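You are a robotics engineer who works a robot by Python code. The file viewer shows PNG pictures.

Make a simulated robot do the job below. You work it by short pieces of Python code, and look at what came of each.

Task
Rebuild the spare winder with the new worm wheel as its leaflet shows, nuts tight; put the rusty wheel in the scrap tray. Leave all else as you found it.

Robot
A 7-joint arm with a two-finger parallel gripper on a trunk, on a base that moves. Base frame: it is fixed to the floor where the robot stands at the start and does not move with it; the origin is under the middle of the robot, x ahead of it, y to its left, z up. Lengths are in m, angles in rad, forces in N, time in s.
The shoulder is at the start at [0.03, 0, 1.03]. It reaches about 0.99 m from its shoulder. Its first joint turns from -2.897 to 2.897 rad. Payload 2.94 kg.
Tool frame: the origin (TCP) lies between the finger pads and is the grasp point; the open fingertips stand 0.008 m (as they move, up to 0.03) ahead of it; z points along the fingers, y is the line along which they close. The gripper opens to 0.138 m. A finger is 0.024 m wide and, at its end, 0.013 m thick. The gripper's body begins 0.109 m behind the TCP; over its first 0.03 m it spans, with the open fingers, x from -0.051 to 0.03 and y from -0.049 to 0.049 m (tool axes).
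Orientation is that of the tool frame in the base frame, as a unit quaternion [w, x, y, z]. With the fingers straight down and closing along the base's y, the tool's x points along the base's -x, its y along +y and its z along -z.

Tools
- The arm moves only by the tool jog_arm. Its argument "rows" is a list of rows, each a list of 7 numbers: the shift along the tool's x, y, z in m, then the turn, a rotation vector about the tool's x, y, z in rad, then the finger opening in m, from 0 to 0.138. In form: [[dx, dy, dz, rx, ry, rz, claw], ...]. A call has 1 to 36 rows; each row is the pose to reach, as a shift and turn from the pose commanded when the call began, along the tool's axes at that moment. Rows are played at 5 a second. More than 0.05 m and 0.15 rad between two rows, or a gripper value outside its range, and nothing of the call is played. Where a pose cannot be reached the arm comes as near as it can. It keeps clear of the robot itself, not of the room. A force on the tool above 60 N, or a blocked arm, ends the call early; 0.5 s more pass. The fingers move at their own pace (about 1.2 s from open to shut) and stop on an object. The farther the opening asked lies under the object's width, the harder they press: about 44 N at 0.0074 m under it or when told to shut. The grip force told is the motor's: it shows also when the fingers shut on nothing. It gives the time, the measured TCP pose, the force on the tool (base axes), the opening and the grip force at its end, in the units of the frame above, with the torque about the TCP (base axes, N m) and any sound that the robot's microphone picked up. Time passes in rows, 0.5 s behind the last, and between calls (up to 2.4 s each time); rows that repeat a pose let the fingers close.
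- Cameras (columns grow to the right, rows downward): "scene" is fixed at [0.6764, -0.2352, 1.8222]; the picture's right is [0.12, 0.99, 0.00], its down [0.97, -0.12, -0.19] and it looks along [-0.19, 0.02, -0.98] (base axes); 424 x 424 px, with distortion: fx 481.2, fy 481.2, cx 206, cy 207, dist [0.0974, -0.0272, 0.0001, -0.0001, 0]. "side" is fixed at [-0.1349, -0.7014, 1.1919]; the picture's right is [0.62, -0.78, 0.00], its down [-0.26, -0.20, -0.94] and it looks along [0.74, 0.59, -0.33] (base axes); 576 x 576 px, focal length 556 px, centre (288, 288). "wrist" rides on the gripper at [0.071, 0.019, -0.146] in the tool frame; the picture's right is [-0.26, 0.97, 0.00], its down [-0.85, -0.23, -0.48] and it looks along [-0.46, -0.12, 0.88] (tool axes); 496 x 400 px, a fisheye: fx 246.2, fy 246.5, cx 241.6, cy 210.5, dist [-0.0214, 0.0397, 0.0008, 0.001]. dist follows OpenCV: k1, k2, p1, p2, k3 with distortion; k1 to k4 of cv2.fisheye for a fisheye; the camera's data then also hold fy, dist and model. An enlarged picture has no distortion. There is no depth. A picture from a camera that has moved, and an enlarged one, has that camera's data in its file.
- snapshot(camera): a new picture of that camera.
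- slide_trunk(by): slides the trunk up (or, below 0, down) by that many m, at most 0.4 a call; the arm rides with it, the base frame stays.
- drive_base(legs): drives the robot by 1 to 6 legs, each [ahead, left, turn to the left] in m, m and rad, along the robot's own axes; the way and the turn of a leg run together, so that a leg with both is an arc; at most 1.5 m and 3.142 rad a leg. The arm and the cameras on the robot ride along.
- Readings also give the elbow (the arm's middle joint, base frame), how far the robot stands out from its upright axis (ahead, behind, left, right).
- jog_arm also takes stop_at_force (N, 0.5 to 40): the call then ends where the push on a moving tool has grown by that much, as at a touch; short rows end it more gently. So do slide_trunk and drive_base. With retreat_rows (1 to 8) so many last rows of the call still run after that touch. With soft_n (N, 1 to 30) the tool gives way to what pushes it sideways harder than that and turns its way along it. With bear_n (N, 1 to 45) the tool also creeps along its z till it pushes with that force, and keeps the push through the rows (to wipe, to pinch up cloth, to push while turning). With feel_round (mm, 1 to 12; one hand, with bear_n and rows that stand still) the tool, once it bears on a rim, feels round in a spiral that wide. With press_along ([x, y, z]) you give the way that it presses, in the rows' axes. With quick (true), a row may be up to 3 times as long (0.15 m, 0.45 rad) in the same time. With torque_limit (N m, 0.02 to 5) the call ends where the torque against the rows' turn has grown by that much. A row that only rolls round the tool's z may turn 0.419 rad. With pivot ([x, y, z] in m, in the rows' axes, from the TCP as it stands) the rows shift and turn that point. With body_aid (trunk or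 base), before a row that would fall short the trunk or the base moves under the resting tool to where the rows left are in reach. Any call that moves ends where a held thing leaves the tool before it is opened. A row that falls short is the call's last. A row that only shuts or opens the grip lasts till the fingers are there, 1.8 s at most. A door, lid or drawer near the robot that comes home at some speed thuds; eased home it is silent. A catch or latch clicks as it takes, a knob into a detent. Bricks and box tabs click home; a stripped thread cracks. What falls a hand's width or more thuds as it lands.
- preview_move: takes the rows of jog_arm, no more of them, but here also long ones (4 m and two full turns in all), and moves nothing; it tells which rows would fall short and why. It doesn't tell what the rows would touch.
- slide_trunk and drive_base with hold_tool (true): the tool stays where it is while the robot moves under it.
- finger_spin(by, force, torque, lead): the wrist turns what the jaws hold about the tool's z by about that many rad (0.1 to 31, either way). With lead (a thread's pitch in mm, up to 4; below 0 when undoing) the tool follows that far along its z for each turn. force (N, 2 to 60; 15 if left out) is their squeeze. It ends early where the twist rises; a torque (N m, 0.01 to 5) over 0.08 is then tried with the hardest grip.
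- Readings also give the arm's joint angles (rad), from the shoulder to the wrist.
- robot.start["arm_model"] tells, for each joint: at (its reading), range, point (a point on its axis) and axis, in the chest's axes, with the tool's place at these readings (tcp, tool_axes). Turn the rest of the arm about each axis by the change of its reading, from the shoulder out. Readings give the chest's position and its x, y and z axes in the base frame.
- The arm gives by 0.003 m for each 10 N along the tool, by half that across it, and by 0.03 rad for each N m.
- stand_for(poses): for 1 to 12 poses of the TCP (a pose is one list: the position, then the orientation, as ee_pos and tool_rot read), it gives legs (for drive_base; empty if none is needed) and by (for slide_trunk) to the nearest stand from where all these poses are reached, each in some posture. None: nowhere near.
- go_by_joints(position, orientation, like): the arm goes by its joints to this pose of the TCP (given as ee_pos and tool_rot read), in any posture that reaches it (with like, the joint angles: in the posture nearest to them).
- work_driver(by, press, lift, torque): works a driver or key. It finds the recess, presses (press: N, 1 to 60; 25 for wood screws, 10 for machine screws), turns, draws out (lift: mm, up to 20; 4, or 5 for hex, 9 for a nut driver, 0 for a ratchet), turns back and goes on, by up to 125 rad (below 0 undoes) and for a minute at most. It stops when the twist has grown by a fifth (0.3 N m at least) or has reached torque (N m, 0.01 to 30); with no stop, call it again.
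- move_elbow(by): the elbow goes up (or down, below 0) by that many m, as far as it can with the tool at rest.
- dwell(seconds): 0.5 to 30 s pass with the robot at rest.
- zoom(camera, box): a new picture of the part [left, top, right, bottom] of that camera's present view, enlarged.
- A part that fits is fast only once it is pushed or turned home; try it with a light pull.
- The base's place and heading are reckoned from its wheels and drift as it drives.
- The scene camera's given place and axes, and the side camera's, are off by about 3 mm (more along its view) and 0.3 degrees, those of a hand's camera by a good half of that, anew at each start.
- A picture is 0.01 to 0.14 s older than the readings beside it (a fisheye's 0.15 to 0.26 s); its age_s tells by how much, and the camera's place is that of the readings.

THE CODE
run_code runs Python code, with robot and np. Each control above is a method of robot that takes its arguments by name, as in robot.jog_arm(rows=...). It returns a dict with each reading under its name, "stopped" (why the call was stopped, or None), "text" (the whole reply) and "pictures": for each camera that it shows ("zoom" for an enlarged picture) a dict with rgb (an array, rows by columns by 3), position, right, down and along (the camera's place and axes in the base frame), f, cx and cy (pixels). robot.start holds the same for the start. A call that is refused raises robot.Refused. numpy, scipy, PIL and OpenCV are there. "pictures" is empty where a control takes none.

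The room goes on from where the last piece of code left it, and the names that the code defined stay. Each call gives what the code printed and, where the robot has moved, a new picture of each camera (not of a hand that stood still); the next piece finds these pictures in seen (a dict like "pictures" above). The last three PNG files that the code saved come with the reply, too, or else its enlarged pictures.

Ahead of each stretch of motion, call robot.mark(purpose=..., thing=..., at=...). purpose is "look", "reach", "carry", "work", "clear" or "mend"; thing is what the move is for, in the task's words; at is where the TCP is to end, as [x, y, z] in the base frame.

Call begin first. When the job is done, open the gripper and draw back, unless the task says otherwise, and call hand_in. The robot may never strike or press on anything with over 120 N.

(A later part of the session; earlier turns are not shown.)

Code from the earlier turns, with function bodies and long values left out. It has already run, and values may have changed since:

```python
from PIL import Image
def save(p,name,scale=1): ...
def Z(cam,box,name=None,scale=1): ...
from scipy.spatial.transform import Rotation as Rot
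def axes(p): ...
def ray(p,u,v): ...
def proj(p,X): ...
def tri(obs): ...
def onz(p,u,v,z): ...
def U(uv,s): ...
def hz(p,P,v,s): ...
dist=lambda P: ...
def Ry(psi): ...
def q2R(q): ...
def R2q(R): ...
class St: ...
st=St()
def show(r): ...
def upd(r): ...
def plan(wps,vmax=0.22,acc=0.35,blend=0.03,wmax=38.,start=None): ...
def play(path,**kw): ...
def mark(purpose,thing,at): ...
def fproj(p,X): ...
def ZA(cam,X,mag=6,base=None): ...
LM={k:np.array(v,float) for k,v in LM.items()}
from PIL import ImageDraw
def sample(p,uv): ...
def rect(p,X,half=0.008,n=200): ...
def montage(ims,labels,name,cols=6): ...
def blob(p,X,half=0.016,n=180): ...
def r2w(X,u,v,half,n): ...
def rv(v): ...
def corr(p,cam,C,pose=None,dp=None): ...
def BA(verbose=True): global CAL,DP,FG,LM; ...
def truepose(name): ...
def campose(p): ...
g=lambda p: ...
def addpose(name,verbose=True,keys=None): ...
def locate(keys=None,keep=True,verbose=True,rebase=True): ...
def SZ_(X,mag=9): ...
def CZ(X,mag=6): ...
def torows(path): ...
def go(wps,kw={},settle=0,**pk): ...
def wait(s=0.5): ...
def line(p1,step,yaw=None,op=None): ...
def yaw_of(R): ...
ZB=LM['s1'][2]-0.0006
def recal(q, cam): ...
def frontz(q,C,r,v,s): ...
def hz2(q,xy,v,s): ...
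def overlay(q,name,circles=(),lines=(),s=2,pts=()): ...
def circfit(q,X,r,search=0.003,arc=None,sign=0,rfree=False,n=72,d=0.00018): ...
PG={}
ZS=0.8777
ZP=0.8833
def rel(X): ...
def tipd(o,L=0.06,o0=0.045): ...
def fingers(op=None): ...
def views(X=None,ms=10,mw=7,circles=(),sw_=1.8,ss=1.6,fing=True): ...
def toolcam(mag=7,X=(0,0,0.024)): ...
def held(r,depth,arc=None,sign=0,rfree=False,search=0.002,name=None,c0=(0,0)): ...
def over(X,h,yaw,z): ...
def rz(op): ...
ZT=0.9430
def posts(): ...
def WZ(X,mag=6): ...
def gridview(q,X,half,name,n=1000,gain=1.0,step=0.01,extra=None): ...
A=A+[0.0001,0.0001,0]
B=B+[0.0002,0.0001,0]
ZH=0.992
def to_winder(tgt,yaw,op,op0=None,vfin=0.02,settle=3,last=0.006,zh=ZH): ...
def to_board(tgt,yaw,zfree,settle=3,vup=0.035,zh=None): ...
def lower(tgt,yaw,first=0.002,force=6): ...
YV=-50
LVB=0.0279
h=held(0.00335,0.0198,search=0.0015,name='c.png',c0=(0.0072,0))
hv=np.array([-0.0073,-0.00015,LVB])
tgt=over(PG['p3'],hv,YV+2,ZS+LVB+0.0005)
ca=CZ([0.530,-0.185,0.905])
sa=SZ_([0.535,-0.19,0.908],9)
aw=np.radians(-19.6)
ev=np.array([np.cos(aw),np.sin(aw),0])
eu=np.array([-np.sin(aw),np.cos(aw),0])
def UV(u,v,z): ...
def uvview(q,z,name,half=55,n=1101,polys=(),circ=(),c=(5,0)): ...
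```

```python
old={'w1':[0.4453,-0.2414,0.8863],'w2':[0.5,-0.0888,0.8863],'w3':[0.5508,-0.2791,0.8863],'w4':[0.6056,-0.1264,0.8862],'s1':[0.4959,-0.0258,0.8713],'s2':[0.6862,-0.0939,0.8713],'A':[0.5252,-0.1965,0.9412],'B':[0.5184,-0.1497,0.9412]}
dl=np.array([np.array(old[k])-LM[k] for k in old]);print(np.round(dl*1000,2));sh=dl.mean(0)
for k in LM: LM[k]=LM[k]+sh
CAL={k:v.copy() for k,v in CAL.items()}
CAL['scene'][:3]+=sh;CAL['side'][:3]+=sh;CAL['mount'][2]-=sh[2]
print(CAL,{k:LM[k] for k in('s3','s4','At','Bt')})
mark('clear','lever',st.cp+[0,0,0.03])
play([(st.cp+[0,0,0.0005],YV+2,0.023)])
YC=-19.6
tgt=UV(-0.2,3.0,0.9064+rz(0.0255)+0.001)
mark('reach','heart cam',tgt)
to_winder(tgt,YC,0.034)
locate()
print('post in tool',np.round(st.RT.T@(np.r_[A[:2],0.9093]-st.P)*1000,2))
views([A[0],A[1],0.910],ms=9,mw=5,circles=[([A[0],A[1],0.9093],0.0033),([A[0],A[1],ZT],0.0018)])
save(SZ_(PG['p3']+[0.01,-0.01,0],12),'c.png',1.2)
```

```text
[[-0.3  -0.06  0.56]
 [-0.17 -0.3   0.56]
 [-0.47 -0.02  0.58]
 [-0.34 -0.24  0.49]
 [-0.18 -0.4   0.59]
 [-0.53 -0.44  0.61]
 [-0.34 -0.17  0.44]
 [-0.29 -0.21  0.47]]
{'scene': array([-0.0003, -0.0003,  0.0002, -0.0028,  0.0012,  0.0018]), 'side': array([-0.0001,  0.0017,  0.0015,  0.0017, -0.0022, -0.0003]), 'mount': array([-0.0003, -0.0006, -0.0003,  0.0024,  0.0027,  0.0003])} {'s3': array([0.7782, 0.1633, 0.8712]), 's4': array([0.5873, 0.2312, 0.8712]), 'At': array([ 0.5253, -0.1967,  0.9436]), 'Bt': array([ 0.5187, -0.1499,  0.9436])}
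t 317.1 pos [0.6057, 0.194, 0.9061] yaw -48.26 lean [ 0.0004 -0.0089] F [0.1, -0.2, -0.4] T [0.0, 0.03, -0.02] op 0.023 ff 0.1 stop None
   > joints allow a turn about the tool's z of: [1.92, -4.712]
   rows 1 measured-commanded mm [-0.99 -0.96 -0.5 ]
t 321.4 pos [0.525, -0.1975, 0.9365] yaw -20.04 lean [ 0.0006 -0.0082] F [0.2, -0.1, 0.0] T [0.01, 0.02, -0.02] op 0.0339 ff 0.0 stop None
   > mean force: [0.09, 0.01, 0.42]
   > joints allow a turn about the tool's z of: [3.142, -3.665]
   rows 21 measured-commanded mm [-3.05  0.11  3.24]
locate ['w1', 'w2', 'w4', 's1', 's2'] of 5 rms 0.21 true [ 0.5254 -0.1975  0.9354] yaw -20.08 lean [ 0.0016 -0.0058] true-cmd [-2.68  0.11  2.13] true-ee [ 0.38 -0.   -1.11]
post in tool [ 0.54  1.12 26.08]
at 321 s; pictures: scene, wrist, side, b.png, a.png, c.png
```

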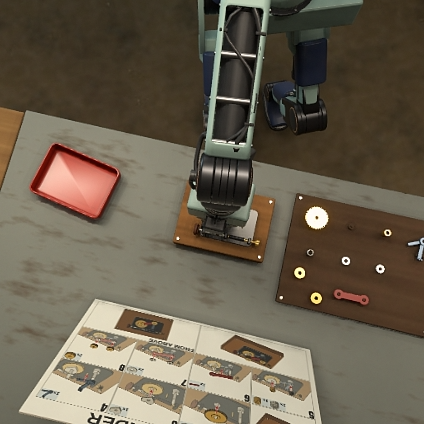

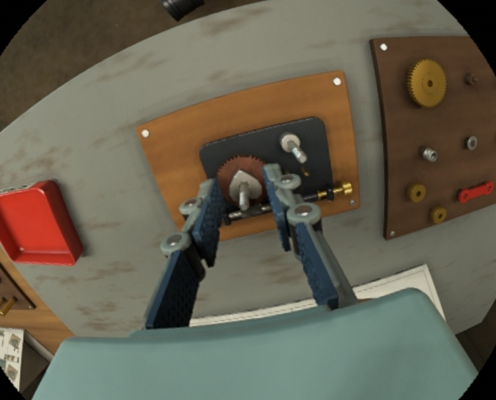

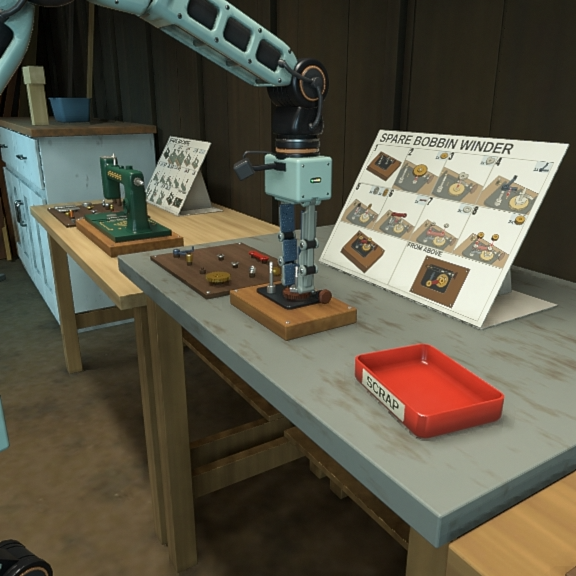

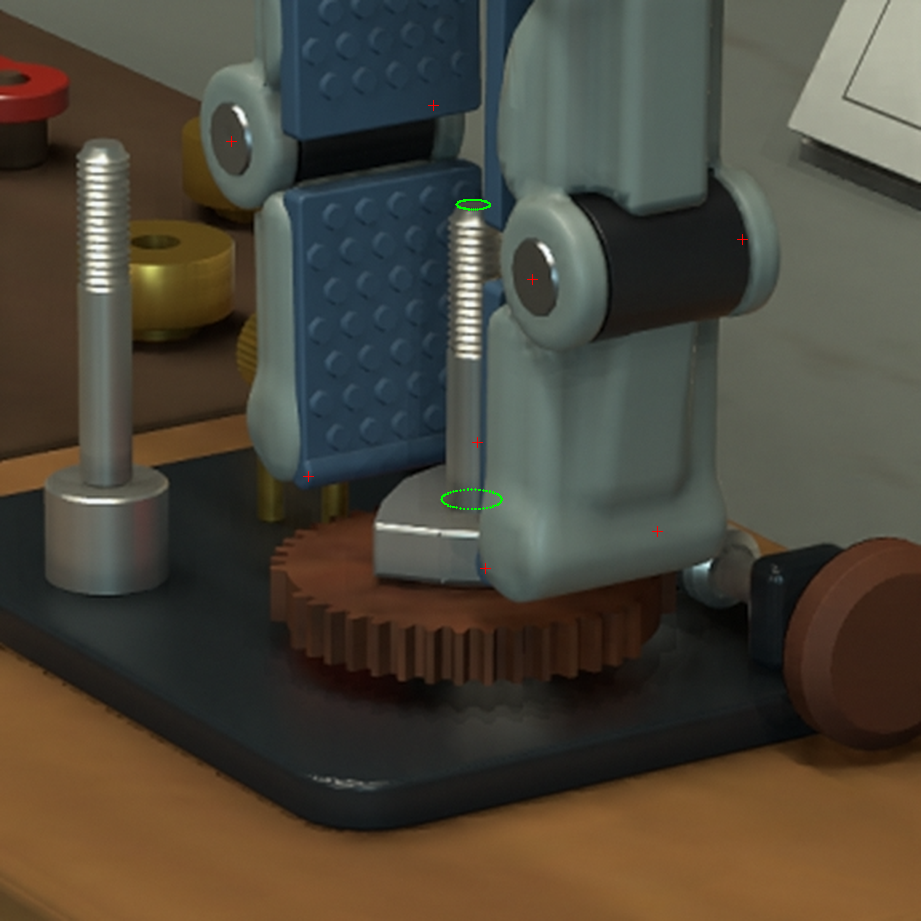

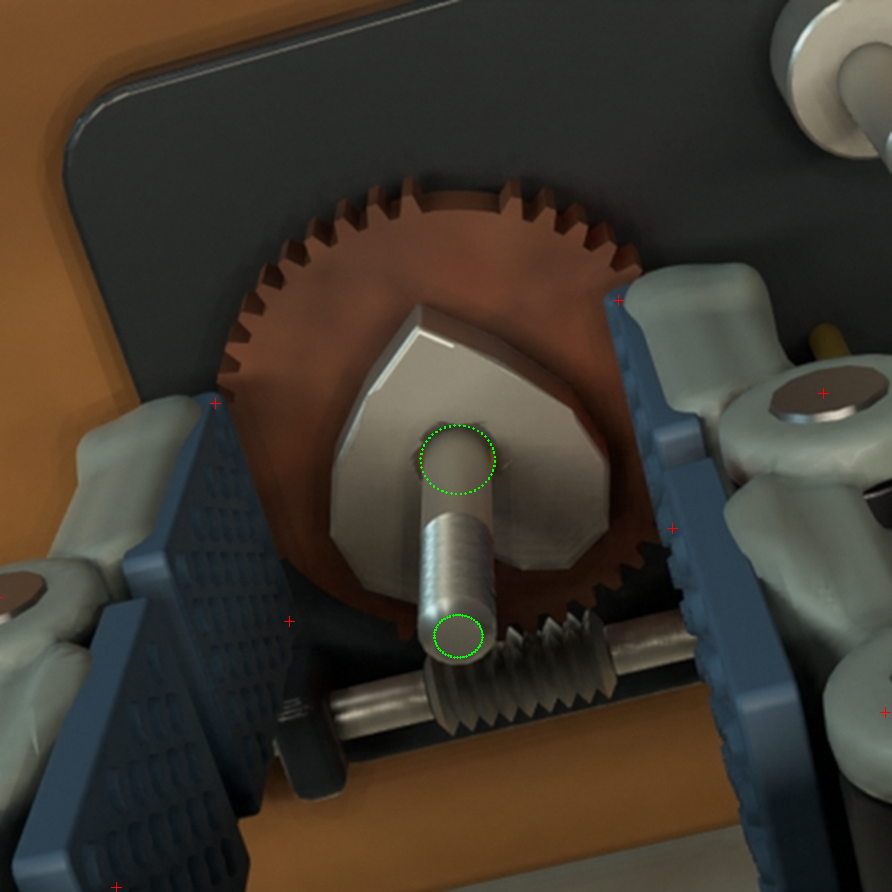

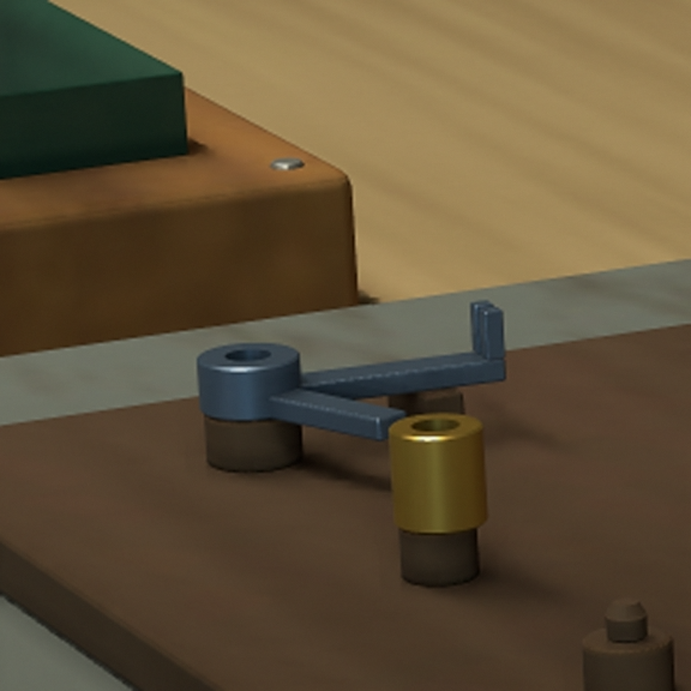

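```python
_locate=locate
def locate(keys=None,keep=True,verbose=True,rebase=True,g=0.4):
    Rb=st.R.copy();out=_locate(keys,keep,verbose,rebase)
    if rebase: st.R=rv(g*Rot.from_matrix(st.RT@Rb.T).as_rotvec())@Rb
    return out
c=UV(-0.2,3.0,0.9064+rz(0.0255))
mark('reach','heart cam',c)
play([(c+[0,0,0.001],YC,0.034),(c,YC,0.031),(c,YC,0.031),(c,YC,0.0195),(c,YC,0.0195)])
locate(rebase=False,keep=False)
print('post in tool',np.round(st.RT.T@(np.r_[A[:2],0.9093]-st.P)*1000,2))
views([A[0],A[1],0.910],ms=9,mw=5,circles=[([A[0],A[1],0.9093],0.0033),([A[0],A[1],ZT],0.0018)])
```

```text
t 323.0 pos [0.529, -0.1973, 0.9325] yaw -19.56 lean [-0.0003 -0.002 ] F [1.0, -0.6, 0.2] T [0.0, 0.01, -0.02] op 0.0258 ff 26.0 stop None
   > joints allow a turn about the tool's z of: [3.665, -3.665]
   rows 5 measured-commanded mm [0.95 0.31 0.24]
locate ['w1', 'w2', 'w4', 's1', 's2'] of 5 rms 0.14 true [ 0.5282 -0.198   0.9321] yaw -19.61 lean [0.0017 0.0015] true-cmd [ 0.13 -0.34 -0.17] true-ee [-0.82 -0.66 -0.42]
post in tool [ 3.26  0.43 22.78]
at 323 s; pictures: scene, wrist, side, b.png, a.png
```

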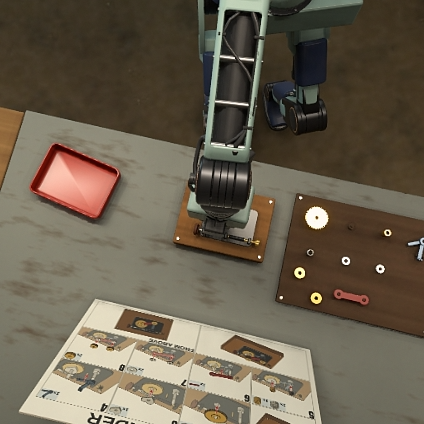

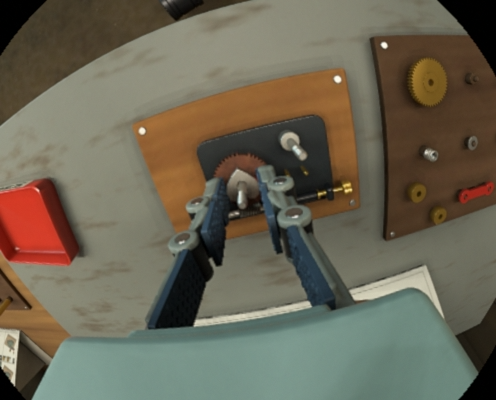

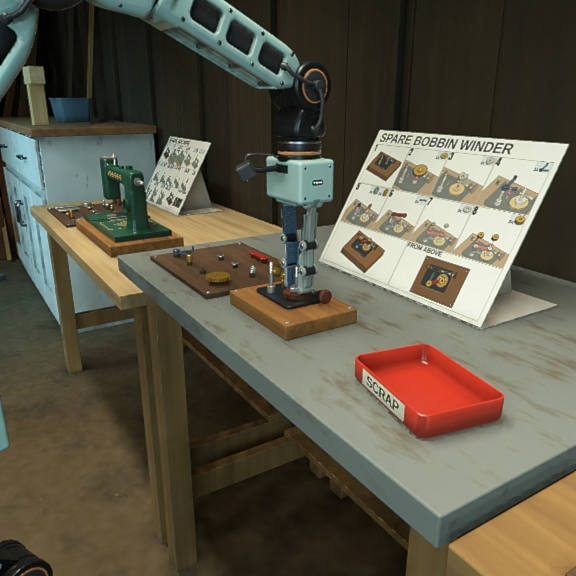

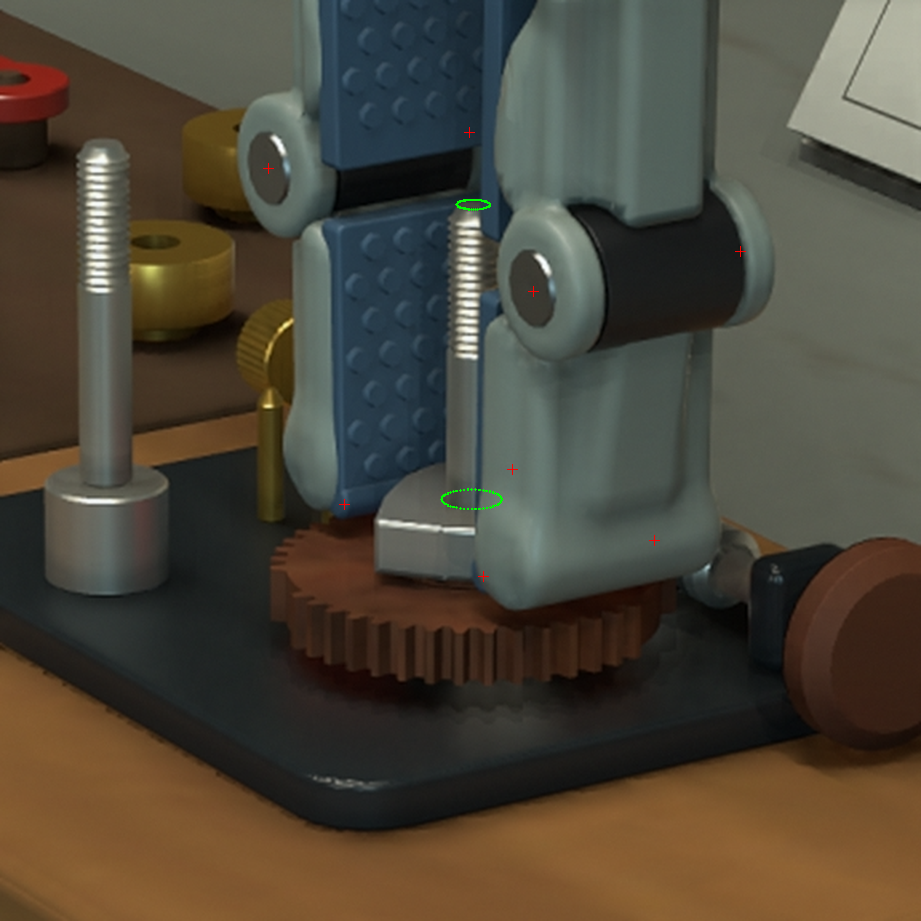

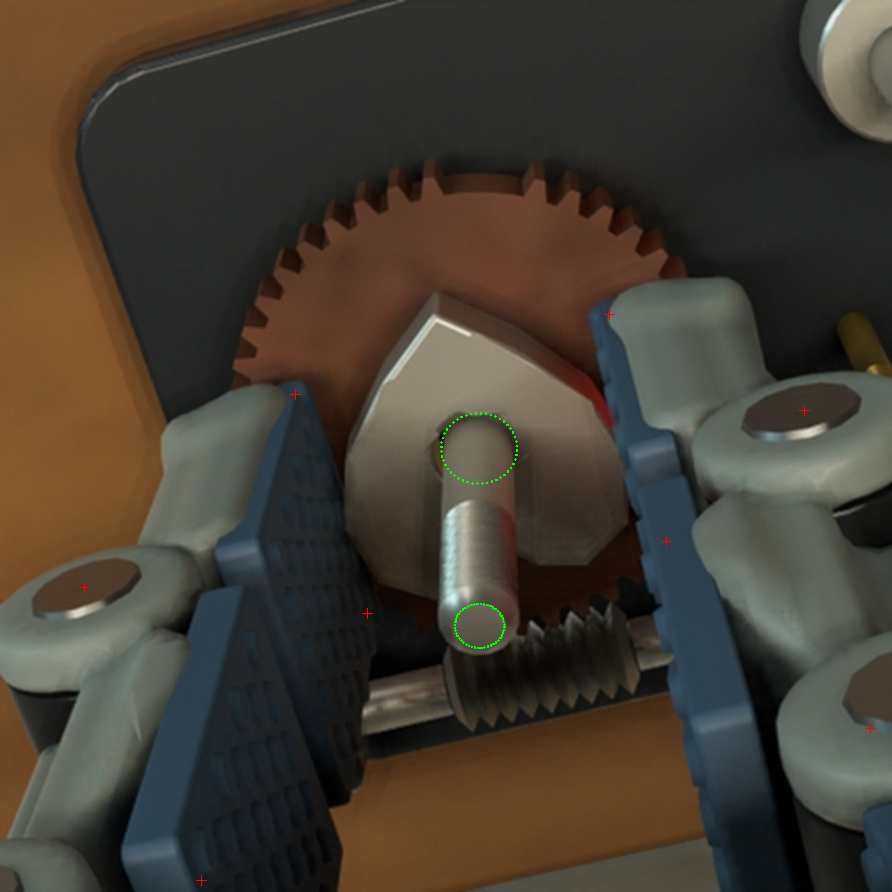

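```python
CMB=0.0288;hc=np.array([0.0032,0.0,0.0228])
tgt=over(PG['p1'],hc,YC,ZP+0.004+CMB)
mark('carry','heart cam',tgt)
to_board(tgt,YC,0.9755,vup=0.03)
locate()
h=held(0.00335,0.0226,search=0.0015,name='c.png',c0=(-0.0032,0))
print('peg - bore',np.round((PG['p1']-st.P-st.RT@[h[0],h[1],CMB])*1000,2))
views(PG['p1']+[0.0,0,0.006],ms=10,mw=6,circles=[(PG['p1'],0.0016),([*PG['p1'][:2],ZB],0.0058),([*PG['p1'][:2],ZS],0.0058),(st.P+st.RT@h,0.00335,(255,0,0)),(st.P+st.RT@[h[0],h[1],CMB],0.00335,(255,0,0))])
```

```text
t 327.5 pos [0.567, 0.0602, 0.9168] yaw -19.56 lean [-0.0003 -0.002 ] F [0.2, -0.4, 0.2] T [-0.01, 0.02, -0.02] op 0.0258 ff 25.8 stop None
   > mean force: [0.12, 0.18, -0.3]
   > joints allow a turn about the tool's z of: [2.618, -4.189]
   rows 22 measured-commanded mm [-1.75 -0.89  0.7 ]
locate ['w2', 'w4', 's1', 's3', 's4'] of 5 rms 0.34 true [0.5676 0.0608 0.9161] yaw -19.54 lean [0.0025 0.0001] true-cmd [-1.1  -0.34 -0.03] true-ee [ 0.65  0.55 -0.73]
held centre in the tool, mm [ 3.05 -0.2  22.6 ] r 3.35
peg - bore [ 0.96  0.58 -3.96]
at 328 s; pictures: scene, wrist, side, c.png, b.png, a.png
```

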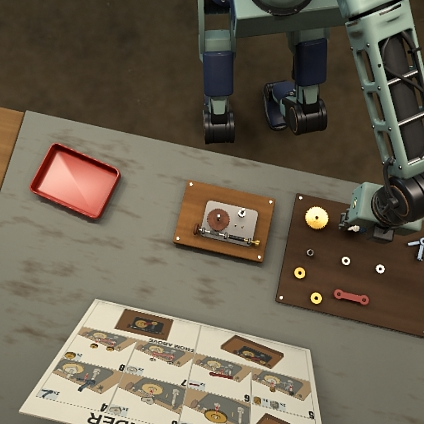

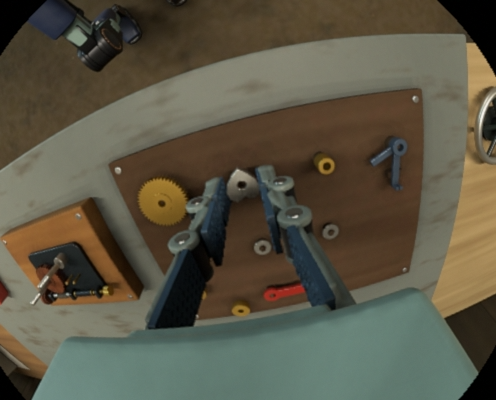

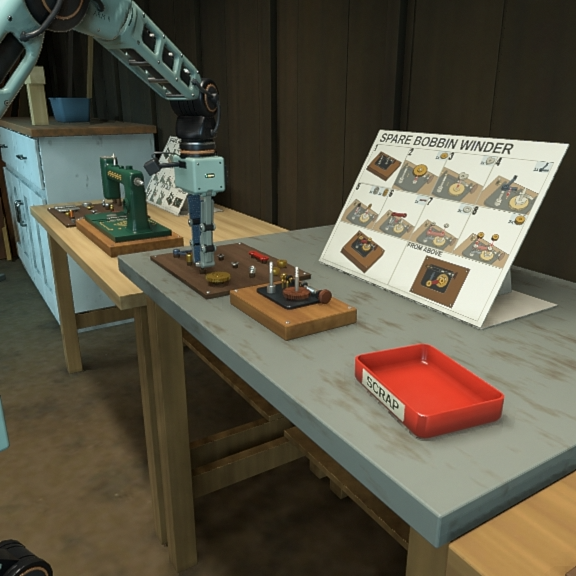

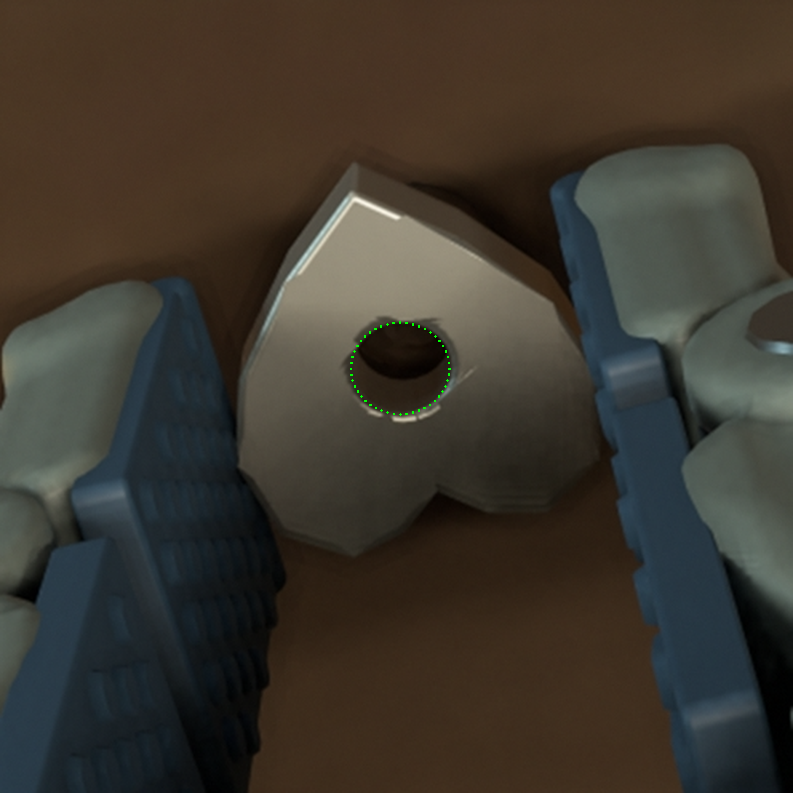

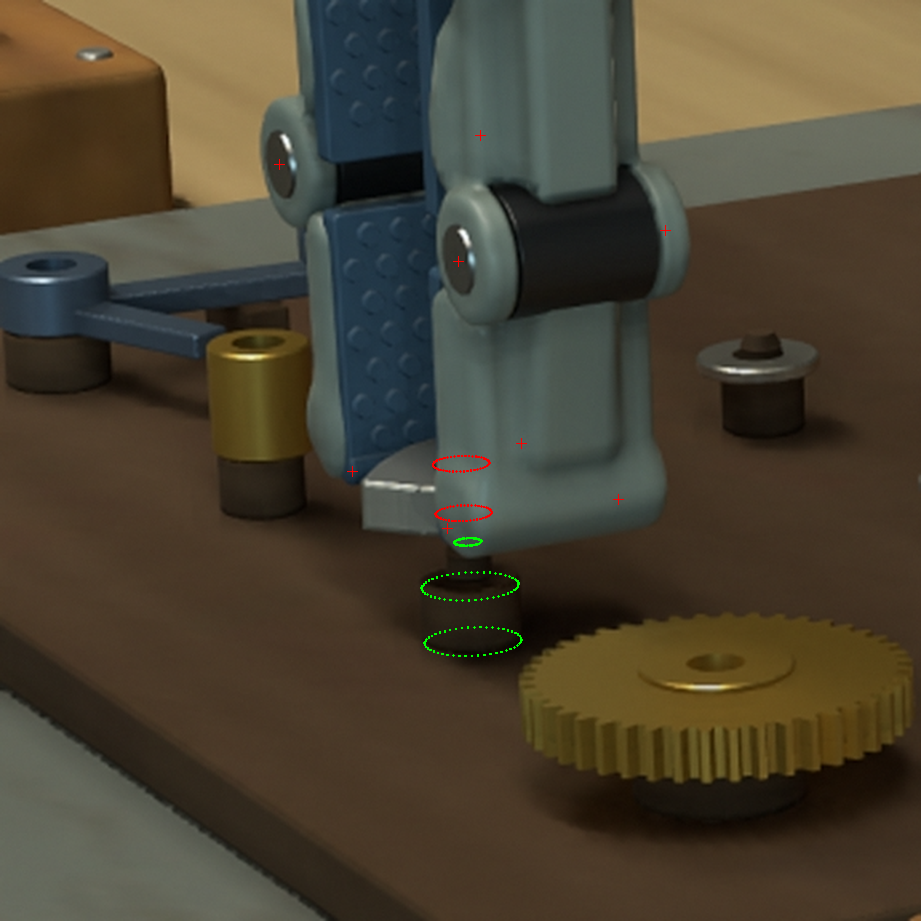

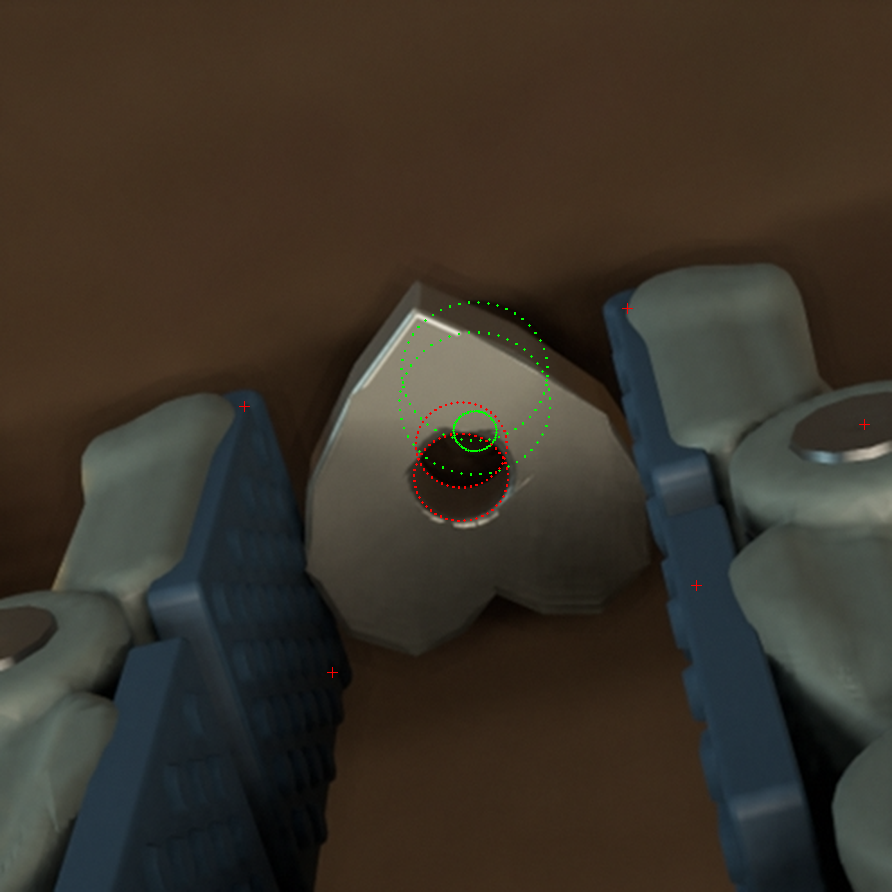

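```python
hc=np.array([h[0],h[1],CMB])
tgt=over(PG['p1'],hc,YC,ZS+CMB+0.0003)
mark('carry','heart cam',tgt)
lower(tgt,YC,force=8)
locate(rebase=False,keep=False);P_CAM_BOARD=st.P.copy()
ca=CZ([0.530,-0.185,0.902]);sa=SZ_([0.535,-0.19,0.903],9)
def cyl_u(u0,u1,v,z,r):
    t=np.linspace(0,2*np.pi,25);return [[UV(u,v+r*np.cos(a),z+r*np.sin(a)/1000) for a in t] for u in(u0,u1)]
def box(u0,u1,v0,v1,z0,z1):
    return [[UV(u0,v0,z),UV(u1,v0,z),UV(u1,v1,z),UV(u0,v1,z),UV(u0,v0,z)] for z in(z0,z1)]+[[UV(u,v,z0),UV(u,v,z1)] for u in(u0,u1) for v in(v0,v1)]
L_=cyl_u(-34.5,-41.5,27.7,0.899,11.5)+cyl_u(-32.3,-32.3,27.7,0.899,9)+box(-26,-20,22.4,33,0.8924,0.905)+box(18,24,22.4,33,0.8924,0.905)+cyl_u(-10,8,27.7,0.899,5)
C_=[(UV(35.2,4.6,0.905),0.0015),(UV(49.2,4.6,0.905),0.0015),(UV(35.2,4.6,0.9075),0.0003),(UV(0,0,0.9021),0.0222),(UV(0,0,0.896),0.0222),([*B[:2],0.9036],0.007),(UV(0,0,0.9033),0.0087)]
overlay(sa,'b.png',C_,L_,s=2);overlay(ca,'a.png',C_,L_,s=2.6)
print('B in uv',(B-A)@eu*1000,(B-A)@ev*1000)
```

```text
t 329.1 pos [0.569, 0.062, 0.9085] yaw -19.56 lean [-0.0003 -0.002 ] F [-0.3, 0.3, 2.2] T [-0.04, 0.02, 0.01] op 0.0258 ff 26.9 stop None
   > joints allow a turn about the tool's z of: [3.142, -4.189]
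   rows 7 measured-commanded mm [0.33 0.67 1.7 ]
locate ['w2', 'w4', 's1', 's3', 's4'] of 5 rms 0.50 true [0.5692 0.0618 0.908 ] yaw -19.54 lean [ 0.0026 -0.    ] true-cmd [0.53 0.46 1.16] true-ee [ 0.21 -0.21 -0.54]
B in uv 41.8269841213829 -22.009161405825356
at 329 s; pictures: scene, wrist, side, b.png, a.png
```

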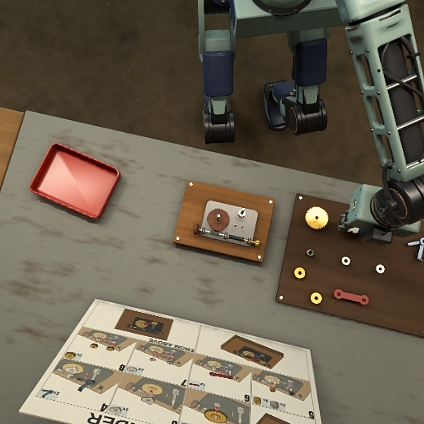

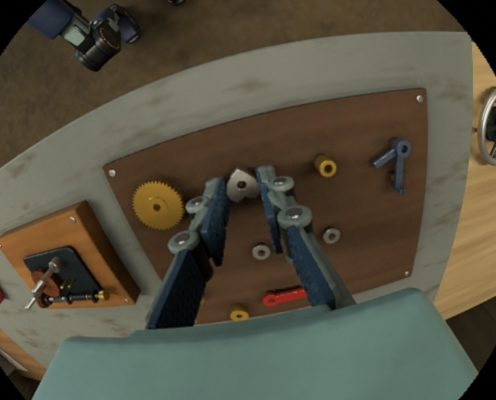

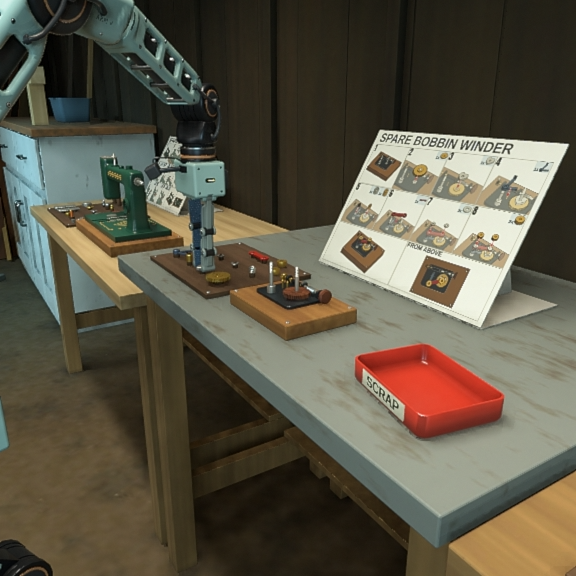

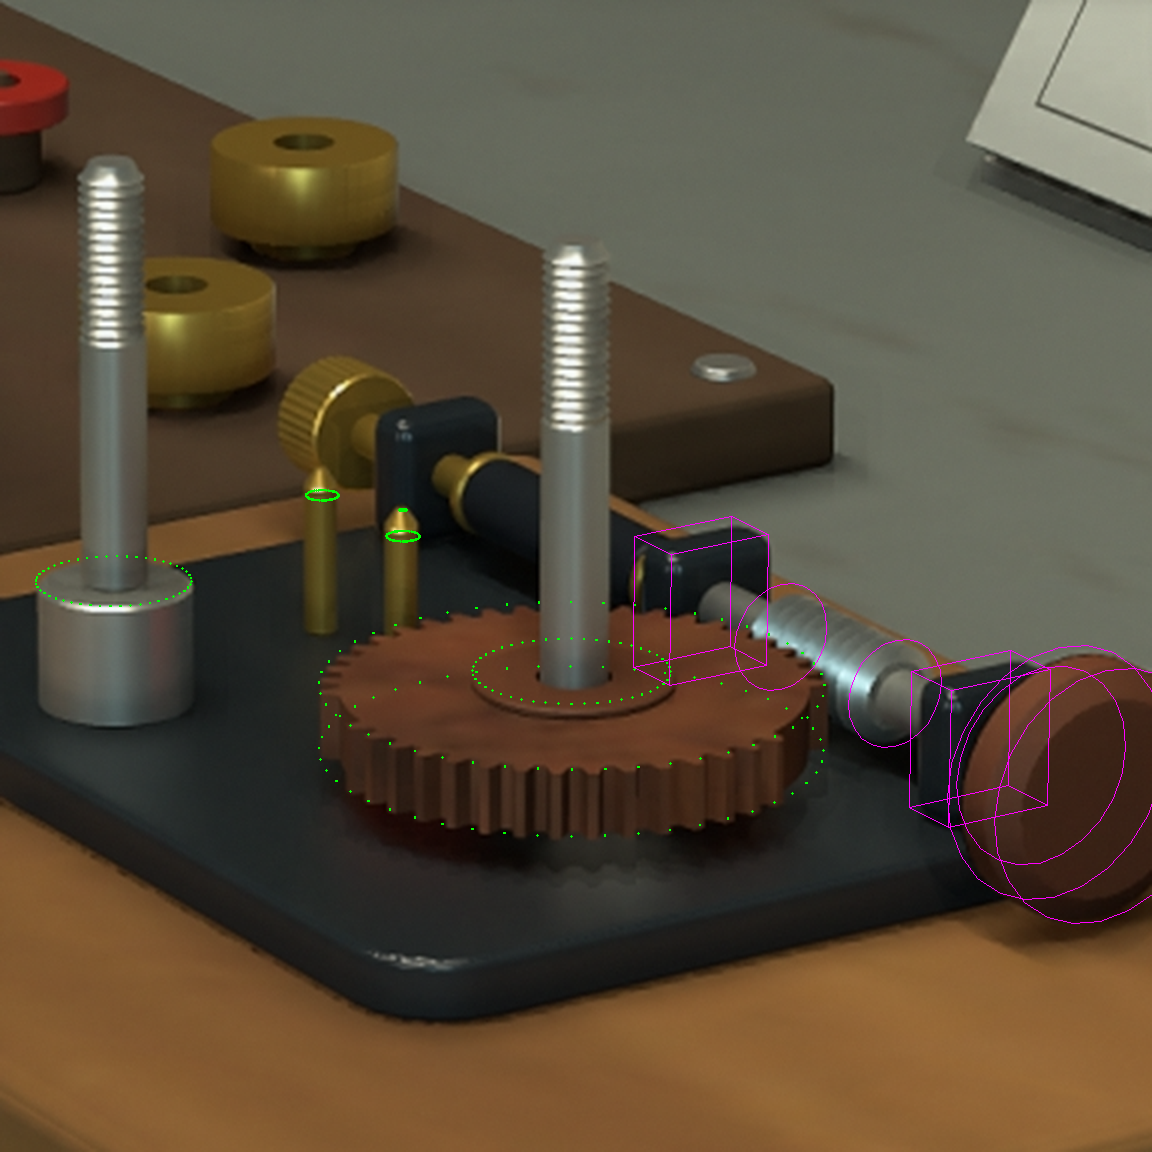

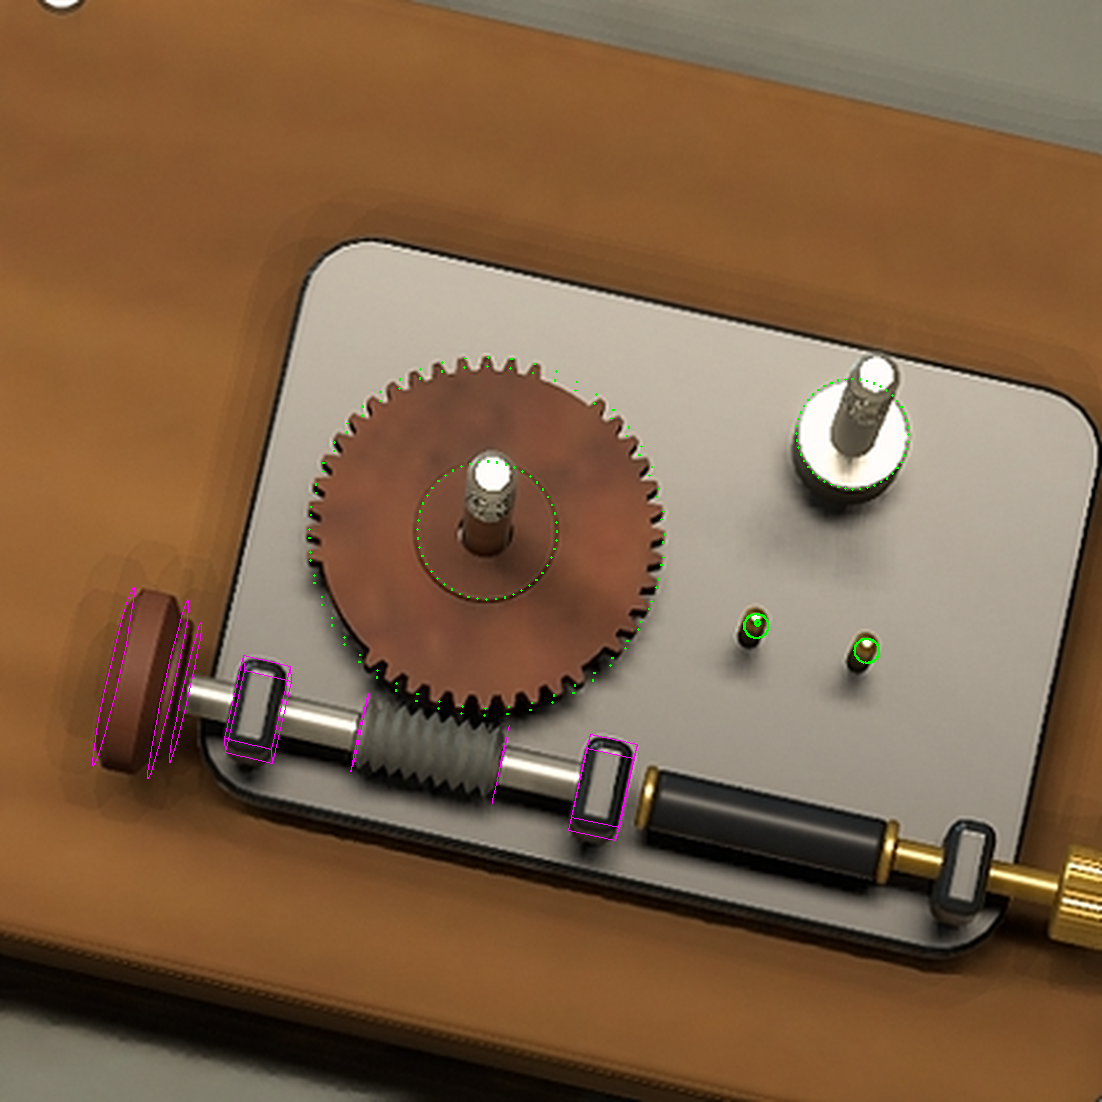

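```python
def finger_pts():
    P=[]
    xs=np.linspace(-12,12,13)
    for x in xs:
        for a in np.linspace(0,2*np.pi,16,endpoint=False):
            P.append([x,7.2+5.5*np.cos(a),3.3+5.5*np.sin(a)]);P.append([x*13.3/12,13.7+7.9*np.cos(a),36+7.9*np.sin(a)])
        for z in np.linspace(-1.5,32,12):
            P.append([x,0,z])
            if z>3: P.append([x,12+(4*z/30 if abs(x)<7 else 0),z])
        for z in np.linspace(42,70,8): P.append([x,19 if abs(x)<7 else 15,z])
    for x in(-12,12):
        for y in np.linspace(0,12,6):
            for z in np.linspace(0,30,11): P.append([x,y,z])
    return np.array(P)
FP=finger_pts()
def sd_box(P,lo,hi):
    q=np.maximum(np.array(lo)-P,P-np.array(hi));return np.linalg.norm(np.maximum(q,0),axis=-1)+np.minimum(q.max(-1),0)
def sd_cz(P,u,v,r,top):
    a=np.hypot(P[:,0]-u,P[:,1]-v)-r;b=P[:,2]-top;return np.hypot(np.maximum(a,0),np.maximum(b,0))+np.minimum(np.maximum(a,b),0)
def sd_cu(P,u0,u1,v,z,r):
    a=np.hypot(P[:,1]-v,np.maximum(P[:,2]-z,0))-r;b=np.maximum(u0-P[:,0],P[:,0]-u1);return np.hypot(np.maximum(a,0),np.maximum(b,0))+np.minimum(np.maximum(a,b),0)
def clear(P):   # u, v, z in mm; obstacles reach down without end, so that the way in from above is tested too
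    return dict(postB=sd_cz(P,41.9,-21.9,3,943.5).min(),shB=sd_cz(P,41.9,-21.9,7,903.6).min(),pin=sd_cz(P,35.2,4.6,1.5,907).min(),
      blk2=sd_box(P,[-26,22.4,800],[-20,33,905]).min(),blk1=sd_box(P,[18,22.4,800],[24,33,905]).min(),fr=min(sd_cu(P,-41.5,-34.5,27.7,899,11.5).min(),sd_cu(P,-35,-32.3,27.7,899,9).min()),
      worm=min(sd_cu(P,-10,8,27.7,899,5).min(),sd_cu(P,-33,20,27.7,899,2.5).min()),plate=P[:,2].min()-892.4)
def wheel_pose(th,o,beta,zc,alpha=0):
    """closing line th deg from u towards v; o mm along the tool's x (towards -v); beta: top leans away from post B"""
    R=Ry(-19.6-th)@rv([np.radians(beta),0,0])@rv([0,np.radians(alpha),0])
    ctr=UV(0,0,zc/1000)
    return ctr+R@np.array([o/1000,0,-rz(0.0444)]),R
def hand_uv(P,R,op,ex=0):
    pts=np.concatenate([np.c_[FP[:,0],s*(op*500+FP[:,1]),rz(op)*1000-FP[:,2]] for s in(1,-1)])/1000
    W=P+pts@R.T;d=W-np.r_[A[:2],0];return np.c_[d@eu,d@ev,W[:,2]]*1000
P_,R_=wheel_pose(-15,6,5,899);print(R_[:,1]@eu,R_[:,1]@ev,R_[:,1][2],R_[:,0]@ev,'z axis',R_[:,2]@eu)
res=[]
for th in np.arange(-30,-4,1.5):
    for o in (0,2,4,5,6,7):
        for beta in (-6,-5,-4,-3,0,3,4,5,6):
            P_,R_=wheel_pose(th,o,beta,899.2);c=clear(hand_uv(P_,R_,0.048));res.append((min(v for k,v in c.items() if k!='plate'),th,o,beta,c))
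res.sort(key=lambda x:-x[0])
for b in(0,3,4,5,6):
    for r_ in [x for x in res if abs(x[3])==b][:2]: print(round(r_[0],2),r_[1:4],{k:round(float(v),1) for k,v in r_[4].items()})
```

```text
0.9622501868990583 -0.25783416049629954 -0.08715574274765817 -0.9659258262890684 z axis -0.08418598282936919
-0.34 (np.float64(-7.5), 0, 0) {'postB': 0.0, 'shB': 1.8, 'pin': -0.3, 'blk2': 6.8, 'blk1': 13.7, 'fr': 0.1, 'worm': 8.7, 'plate': 4.6}
-0.76 (np.float64(-4.5), 0, 0) {'postB': 2.2, 'shB': 2.4, 'pin': -0.8, 'blk2': 8.3, 'blk1': 12.4, 'fr': 1.4, 'worm': 10.5, 'plate': 4.6}
0.63 (np.float64(-27.0), 7, -3) {'postB': 0.6, 'shB': 3.9, 'pin': 13.6, 'blk2': 3.2, 'blk1': 28.7, 'fr': 0.9, 'worm': 4.2, 'plate': 3.0}
0.62 (np.float64(-27.0), 5, -3) {'postB': 0.6, 'shB': 3.9, 'pin': 11.6, 'blk2': 1.2, 'blk1': 26.9, 'fr': 0.9, 'worm': 2.5, 'plate': 3.0}
0.89 (np.float64(-30.0), 7, -4) {'postB': 1.3, 'shB': 4.2, 'pin': 15.1, 'blk2': 1.4, 'blk1': 29.9, 'fr': 0.9, 'worm': 2.5, 'plate': 2.4}
0.88 (np.float64(-28.5), 6, -4) {'postB': 1.3, 'shB': 4.2, 'pin': 13.3, 'blk2': 1.3, 'blk1': 28.4, 'fr': 0.9, 'worm': 2.4, 'plate': 2.4}
1.32 (np.float64(-19.5), 7, -5) {'postB': 1.5, 'shB': 3.8, 'pin': 9.6, 'blk2': 7.4, 'blk1': 25.5, 'fr': 1.3, 'worm': 8.2, 'plate': 1.9}
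1.23 (np.float64(-18.0), 6, -5) {'postB': 1.3, 'shB': 3.6, 'pin': 7.8, 'blk2': 7.3, 'blk1': 24.0, 'fr': 1.2, 'worm': 8.1, 'plate': 1.9}
1.68 (np.float64(-15.0), 7, -6) {'postB': 1.7, 'shB': 3.3, 'pin': 7.1, 'blk2': 9.9, 'blk1': 23.7, 'fr': 1.8, 'worm': 10.9, 'plate': 1.4}
1.4 (np.float64(-13.5), 6, -6) {'postB': 1.4, 'shB': 3.0, 'pin': 5.2, 'blk2': 9.7, 'blk1': 22.1, 'fr': 1.8, 'worm': 10.9, 'plate': 1.4}
at 329 s; pictures: none, as the robot has not moved
```

```python
res=[]
for th in np.arange(-30,2,2.):
    for o in (0,3,5,7):
        for beta in (0,-2,-4):
            for al in(-35,-30,-25,-20,-15,-10,10,15,20,25,30,35):
                P_,R_=wheel_pose(th,o,beta,899.3,al);c=clear(hand_uv(P_,R_,0.048));res.append((min(min(v for k,v in c.items() if k!='plate'),c['plate']+0.8),th,o,beta,al,c))
res.sort(key=lambda x:-x[0])
for al in(-35,-30,-25,-20,-15,-10,10,15,20,25,30,35):
  for b in(0,-4):
    for r_ in [x for x in res if x[3]==b and x[4]==al][:1]: print(round(r_[0],2),[float(x) for x in r_[1:5]],{k:round(float(v),1) for k,v in r_[5].items()})
```

```text
-0.97 [-28.0, 0.0, 0.0, -35.0] {'postB': 5.0, 'shB': 3.6, 'pin': 8.2, 'blk2': -0.9, 'blk1': 24.3, 'fr': 1.3, 'worm': 3.5, 'plate': -1.8}
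-3.13 [-30.0, 0.0, -4.0, -35.0] {'postB': 7.6, 'shB': 4.3, 'pin': 9.3, 'blk2': -2.3, 'blk1': 25.0, 'fr': 0.7, 'worm': 1.2, 'plate': -3.9}
-0.78 [-24.0, 0.0, 0.0, -30.0] {'postB': -0.0, 'shB': 3.5, 'pin': 5.6, 'blk2': -0.8, 'blk1': 22.1, 'fr': 1.3, 'worm': 3.6, 'plate': -1.0}
-2.35 [-28.0, 0.0, -4.0, -30.0] {'postB': 4.2, 'shB': 4.2, 'pin': 7.8, 'blk2': -2.3, 'blk1': 23.8, 'fr': 0.5, 'worm': 0.7, 'plate': -3.1}
-0.62 [-26.0, 3.0, 0.0, -25.0] {'postB': 1.0, 'shB': 3.6, 'pin': 9.1, 'blk2': 0.0, 'blk1': 25.1, 'fr': 1.3, 'worm': 3.2, 'plate': -1.4}
-1.51 [-24.0, 0.0, -4.0, -25.0] {'postB': 1.4, 'shB': 3.8, 'pin': 5.3, 'blk2': -1.1, 'blk1': 21.6, 'fr': 0.6, 'worm': 1.3, 'plate': -2.3}
-0.16 [-28.0, 5.0, 0.0, -20.0] {'postB': 1.4, 'shB': 3.6, 'pin': 11.9, 'blk2': 0.4, 'blk1': 27.4, 'fr': 1.2, 'worm': 3.2, 'plate': -1.0}
-0.62 [-22.0, 0.0, -4.0, -20.0] {'postB': 1.2, 'shB': 3.6, 'pin': 3.9, 'blk2': -0.5, 'blk1': 20.5, 'fr': 0.4, 'worm': 1.6, 'plate': -1.4}
0.67 [-30.0, 7.0, 0.0, -15.0] {'postB': 2.0, 'shB': 3.5, 'pin': 14.8, 'blk2': 1.2, 'blk1': 29.9, 'fr': 1.1, 'worm': 3.3, 'plate': -0.1}
0.11 [-20.0, 0.0, -4.0, -15.0] {'postB': 1.0, 'shB': 3.4, 'pin': 2.7, 'blk2': 0.3, 'blk1': 19.5, 'fr': 0.1, 'worm': 2.0, 'plate': -0.5}
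-0.39 [-30.0, 7.0, 0.0, -10.0] {'postB': -0.4, 'shB': 3.5, 'pin': 14.9, 'blk2': 1.2, 'blk1': 29.9, 'fr': 1.0, 'worm': 3.1, 'plate': 1.5}
0.44 [-28.0, 5.0, -4.0, -10.0] {'postB': 1.4, 'shB': 4.2, 'pin': 11.9, 'blk2': 0.5, 'blk1': 27.3, 'fr': 0.9, 'worm': 2.2, 'plate': -0.4}
-0.07 [-8.0, 5.0, 0.0, 10.0] {'postB': 0.4, 'shB': 1.3, 'pin': -0.1, 'blk2': 10.3, 'blk1': 17.5, 'fr': 3.9, 'worm': 13.1, 'plate': 3.5}
0.95 [-20.0, 7.0, -4.0, 10.0] {'postB': 1.1, 'shB': 3.9, 'pin': 8.7, 'blk2': 5.7, 'blk1': 24.6, 'fr': 1.0, 'worm': 7.5, 'plate': 1.7}
0.87 [-8.0, 7.0, 0.0, 15.0] {'postB': 1.3, 'shB': 1.6, 'pin': 0.9, 'blk2': 11.5, 'blk1': 18.5, 'fr': 5.5, 'worm': 14.7, 'plate': 3.5}
1.35 [-8.0, 7.0, -4.0, 15.0] {'postB': 2.3, 'shB': 3.2, 'pin': 1.3, 'blk2': 10.9, 'blk1': 18.8, 'fr': 4.9, 'worm': 14.0, 'plate': 1.3}
1.63 [-12.0, 7.0, 0.0, 20.0] {'postB': 1.6, 'shB': 2.6, 'pin': 2.4, 'blk2': 8.7, 'blk1': 19.1, 'fr': 2.8, 'worm': 11.8, 'plate': 3.1}
1.77 [-12.0, 7.0, -4.0, 20.0] {'postB': 2.9, 'shB': 4.2, 'pin': 2.9, 'blk2': 7.9, 'blk1': 19.4, 'fr': 1.9, 'worm': 10.9, 'plate': 1.0}
1.52 [-14.0, 7.0, 0.0, 25.0] {'postB': 3.2, 'shB': 3.2, 'pin': 2.2, 'blk2': 6.6, 'blk1': 18.6, 'fr': 1.5, 'worm': 10.0, 'plate': 2.8}
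1.22 [-12.0, 7.0, -4.0, 25.0] {'postB': 5.7, 'shB': 4.7, 'pin': 2.1, 'blk2': 6.8, 'blk1': 18.2, 'fr': 1.2, 'worm': 10.0, 'plate': 0.6}
1.22 [-14.0, 7.0, 0.0, 30.0] {'postB': 6.1, 'shB': 3.7, 'pin': 1.2, 'blk2': 5.6, 'blk1': 17.1, 'fr': 1.3, 'worm': 9.3, 'plate': 2.5}
1.1 [-14.0, 7.0, -4.0, 30.0] {'postB': 7.1, 'shB': 5.1, 'pin': 2.6, 'blk2': 4.6, 'blk1': 17.6, 'fr': 1.1, 'worm': 8.0, 'plate': 0.3}
0.93 [-16.0, 7.0, 0.0, 35.0] {'postB': 6.6, 'shB': 3.9, 'pin': 1.8, 'blk2': 3.6, 'blk1': 16.4, 'fr': 0.9, 'worm': 7.6, 'plate': 2.2}
0.88 [-12.0, 7.0, -4.0, 35.0] {'postB': 6.8, 'shB': 5.7, 'pin': 1.1, 'blk2': 4.2, 'blk1': 15.3, 'fr': 1.0, 'worm': 7.9, 'plate': 0.1}
at 329 s; pictures: none, as the robot has not moved
```

```python
st.beta=0.0
def Rb(y,b): return Ry(y)@rv([np.radians(b),0,0])
def play(path,beta=None,ramp=(0.15,0.7),**kw):
    b0=st.beta;b1=b0 if beta is None else beta;n=len(path)
    y0=yaw_of(st.R);tilt=Rot.from_matrix(st.R@Rb(y0,b0).T).as_rotvec();rows=[]
    for i,(p,y,o) in enumerate(path):
        f=max(0.,1-(i+1)/max(1,min(n,8)));b=b0+(b1-b0)*np.clip(((i+1)/n-ramp[0])/(ramp[1]-ramp[0]),0,1)
        rows.append([*map(float,st.R.T@(np.array(p)-st.cp)),*map(float,Rot.from_matrix(st.R.T@rv(tilt*f)@Rb(y,b)).as_rotvec()),float(np.clip(o,0,0.138))])
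    r=robot.jog_arm(rows=rows,**kw)
    st.beta=b1;st.R=Rb(path[-1][1],b1);st.op=float(path[-1][2]);st.cp=np.array(path[-1][0],float)
    upd(r)
    if r['stopped']: st.cp=st.p.copy()
    print('   rows',len(rows))
    return r
TH,OFF,BETA=-16,6.5,-5.5
PW,RW=wheel_pose(TH,OFF,BETA,899.2);YW=-19.6-TH
print(PW,{k:round(float(v),1) for k,v in clear(hand_uv(PW,RW,0.0478)).items()})
mark('clear','heart cam',st.cp+[0,0,0.03])
play([(st.cp+[0,0,0.0003],YC,0.034)])
tgt=PW+[0,0,0.021]
mark('reach','rusty wheel',tgt)
c=st.cp.copy()
go([(c+[0,0,0.012],YC,0.034,0.05),(c+[0,0,0.055],YC,0.036,0.14),([tgt[0]+0.01,tgt[1]+0.075,ZH+0.004],YW-2,0.0478),([*tgt[:2],ZH+0.004],YW,0.0478),(tgt+[0,0,0.006],YW,0.0478,0.06),(tgt,YW,0.0478,0.02)],blend=[0.002,0.03,0.03,0.014,0.002],settle=3,kw=dict(beta=BETA,ramp=(0.15,0.5)))
locate()
def wcheck():
    op=st.r['opening'];Pd=st.P.copy();Pd[2]=PW[2]
    print('wheel centre in tool (at depth)',np.round(st.RT.T@(UV(0,0,0.8992)-Pd)*1000,2),{k:round(float(v),1) for k,v in clear(hand_uv(Pd,st.RT,op)).items()})
wcheck()
views([A[0]-0.003,A[1]+0.012,0.925],ms=6,mw=3.5,circles=[(UV(0,0,0.9021),0.0222)])
save(SZ_(PG['p1'],12),'c.png',1.2)
```

```text
[ 0.5186 -0.1986  0.9257] {'postB': 1.5, 'shB': 3.5, 'pin': 7.1, 'blk2': 8.9, 'blk1': 23.6, 'fr': 1.0, 'worm': 9.8, 'plate': 1.6}
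t 329.7 pos [0.5685, 0.0613, 0.9076] yaw -19.56 lean [-0.0003 -0.002 ] F [-0.1, -0.9, -0.3] T [-0.01, 0.02, 0.0] op 0.0342 ff 0.0 stop None
   > joints allow a turn about the tool's z of: [3.142, -4.189]
   rows 1
t 333.4 pos [0.5199, -0.1987, 0.9473] yaw -3.56 lean [0.007  0.0958] F [-0.4, 0.4, -0.5] T [0.01, -0.03, 0.02] op 0.0473 ff 0.1 stop None
   > mean force: [0.08, 0.0, 0.26]
   > joints allow a turn about the tool's z of: [4.014, -3.316]
   rows 18
locate ['w1', 'w2', 's1', 's2', 's3'] of 5 rms 0.23 true [ 0.5201 -0.1981  0.9466] yaw -3.55 lean [0.006  0.0976] true-cmd [ 1.45  0.41 -0.17] true-ee [ 0.2   0.55 -0.74]
wheel centre in tool (at depth) [-5.08 -0.56 26.6 ] {'postB': 1.2, 'shB': 3.1, 'pin': 5.8, 'blk2': 7.4, 'blk1': 22.3, 'fr': 1.9, 'worm': 8.6, 'plate': 1.6}
at 333 s; pictures: scene, wrist, side, b.png, a.png, c.png
```

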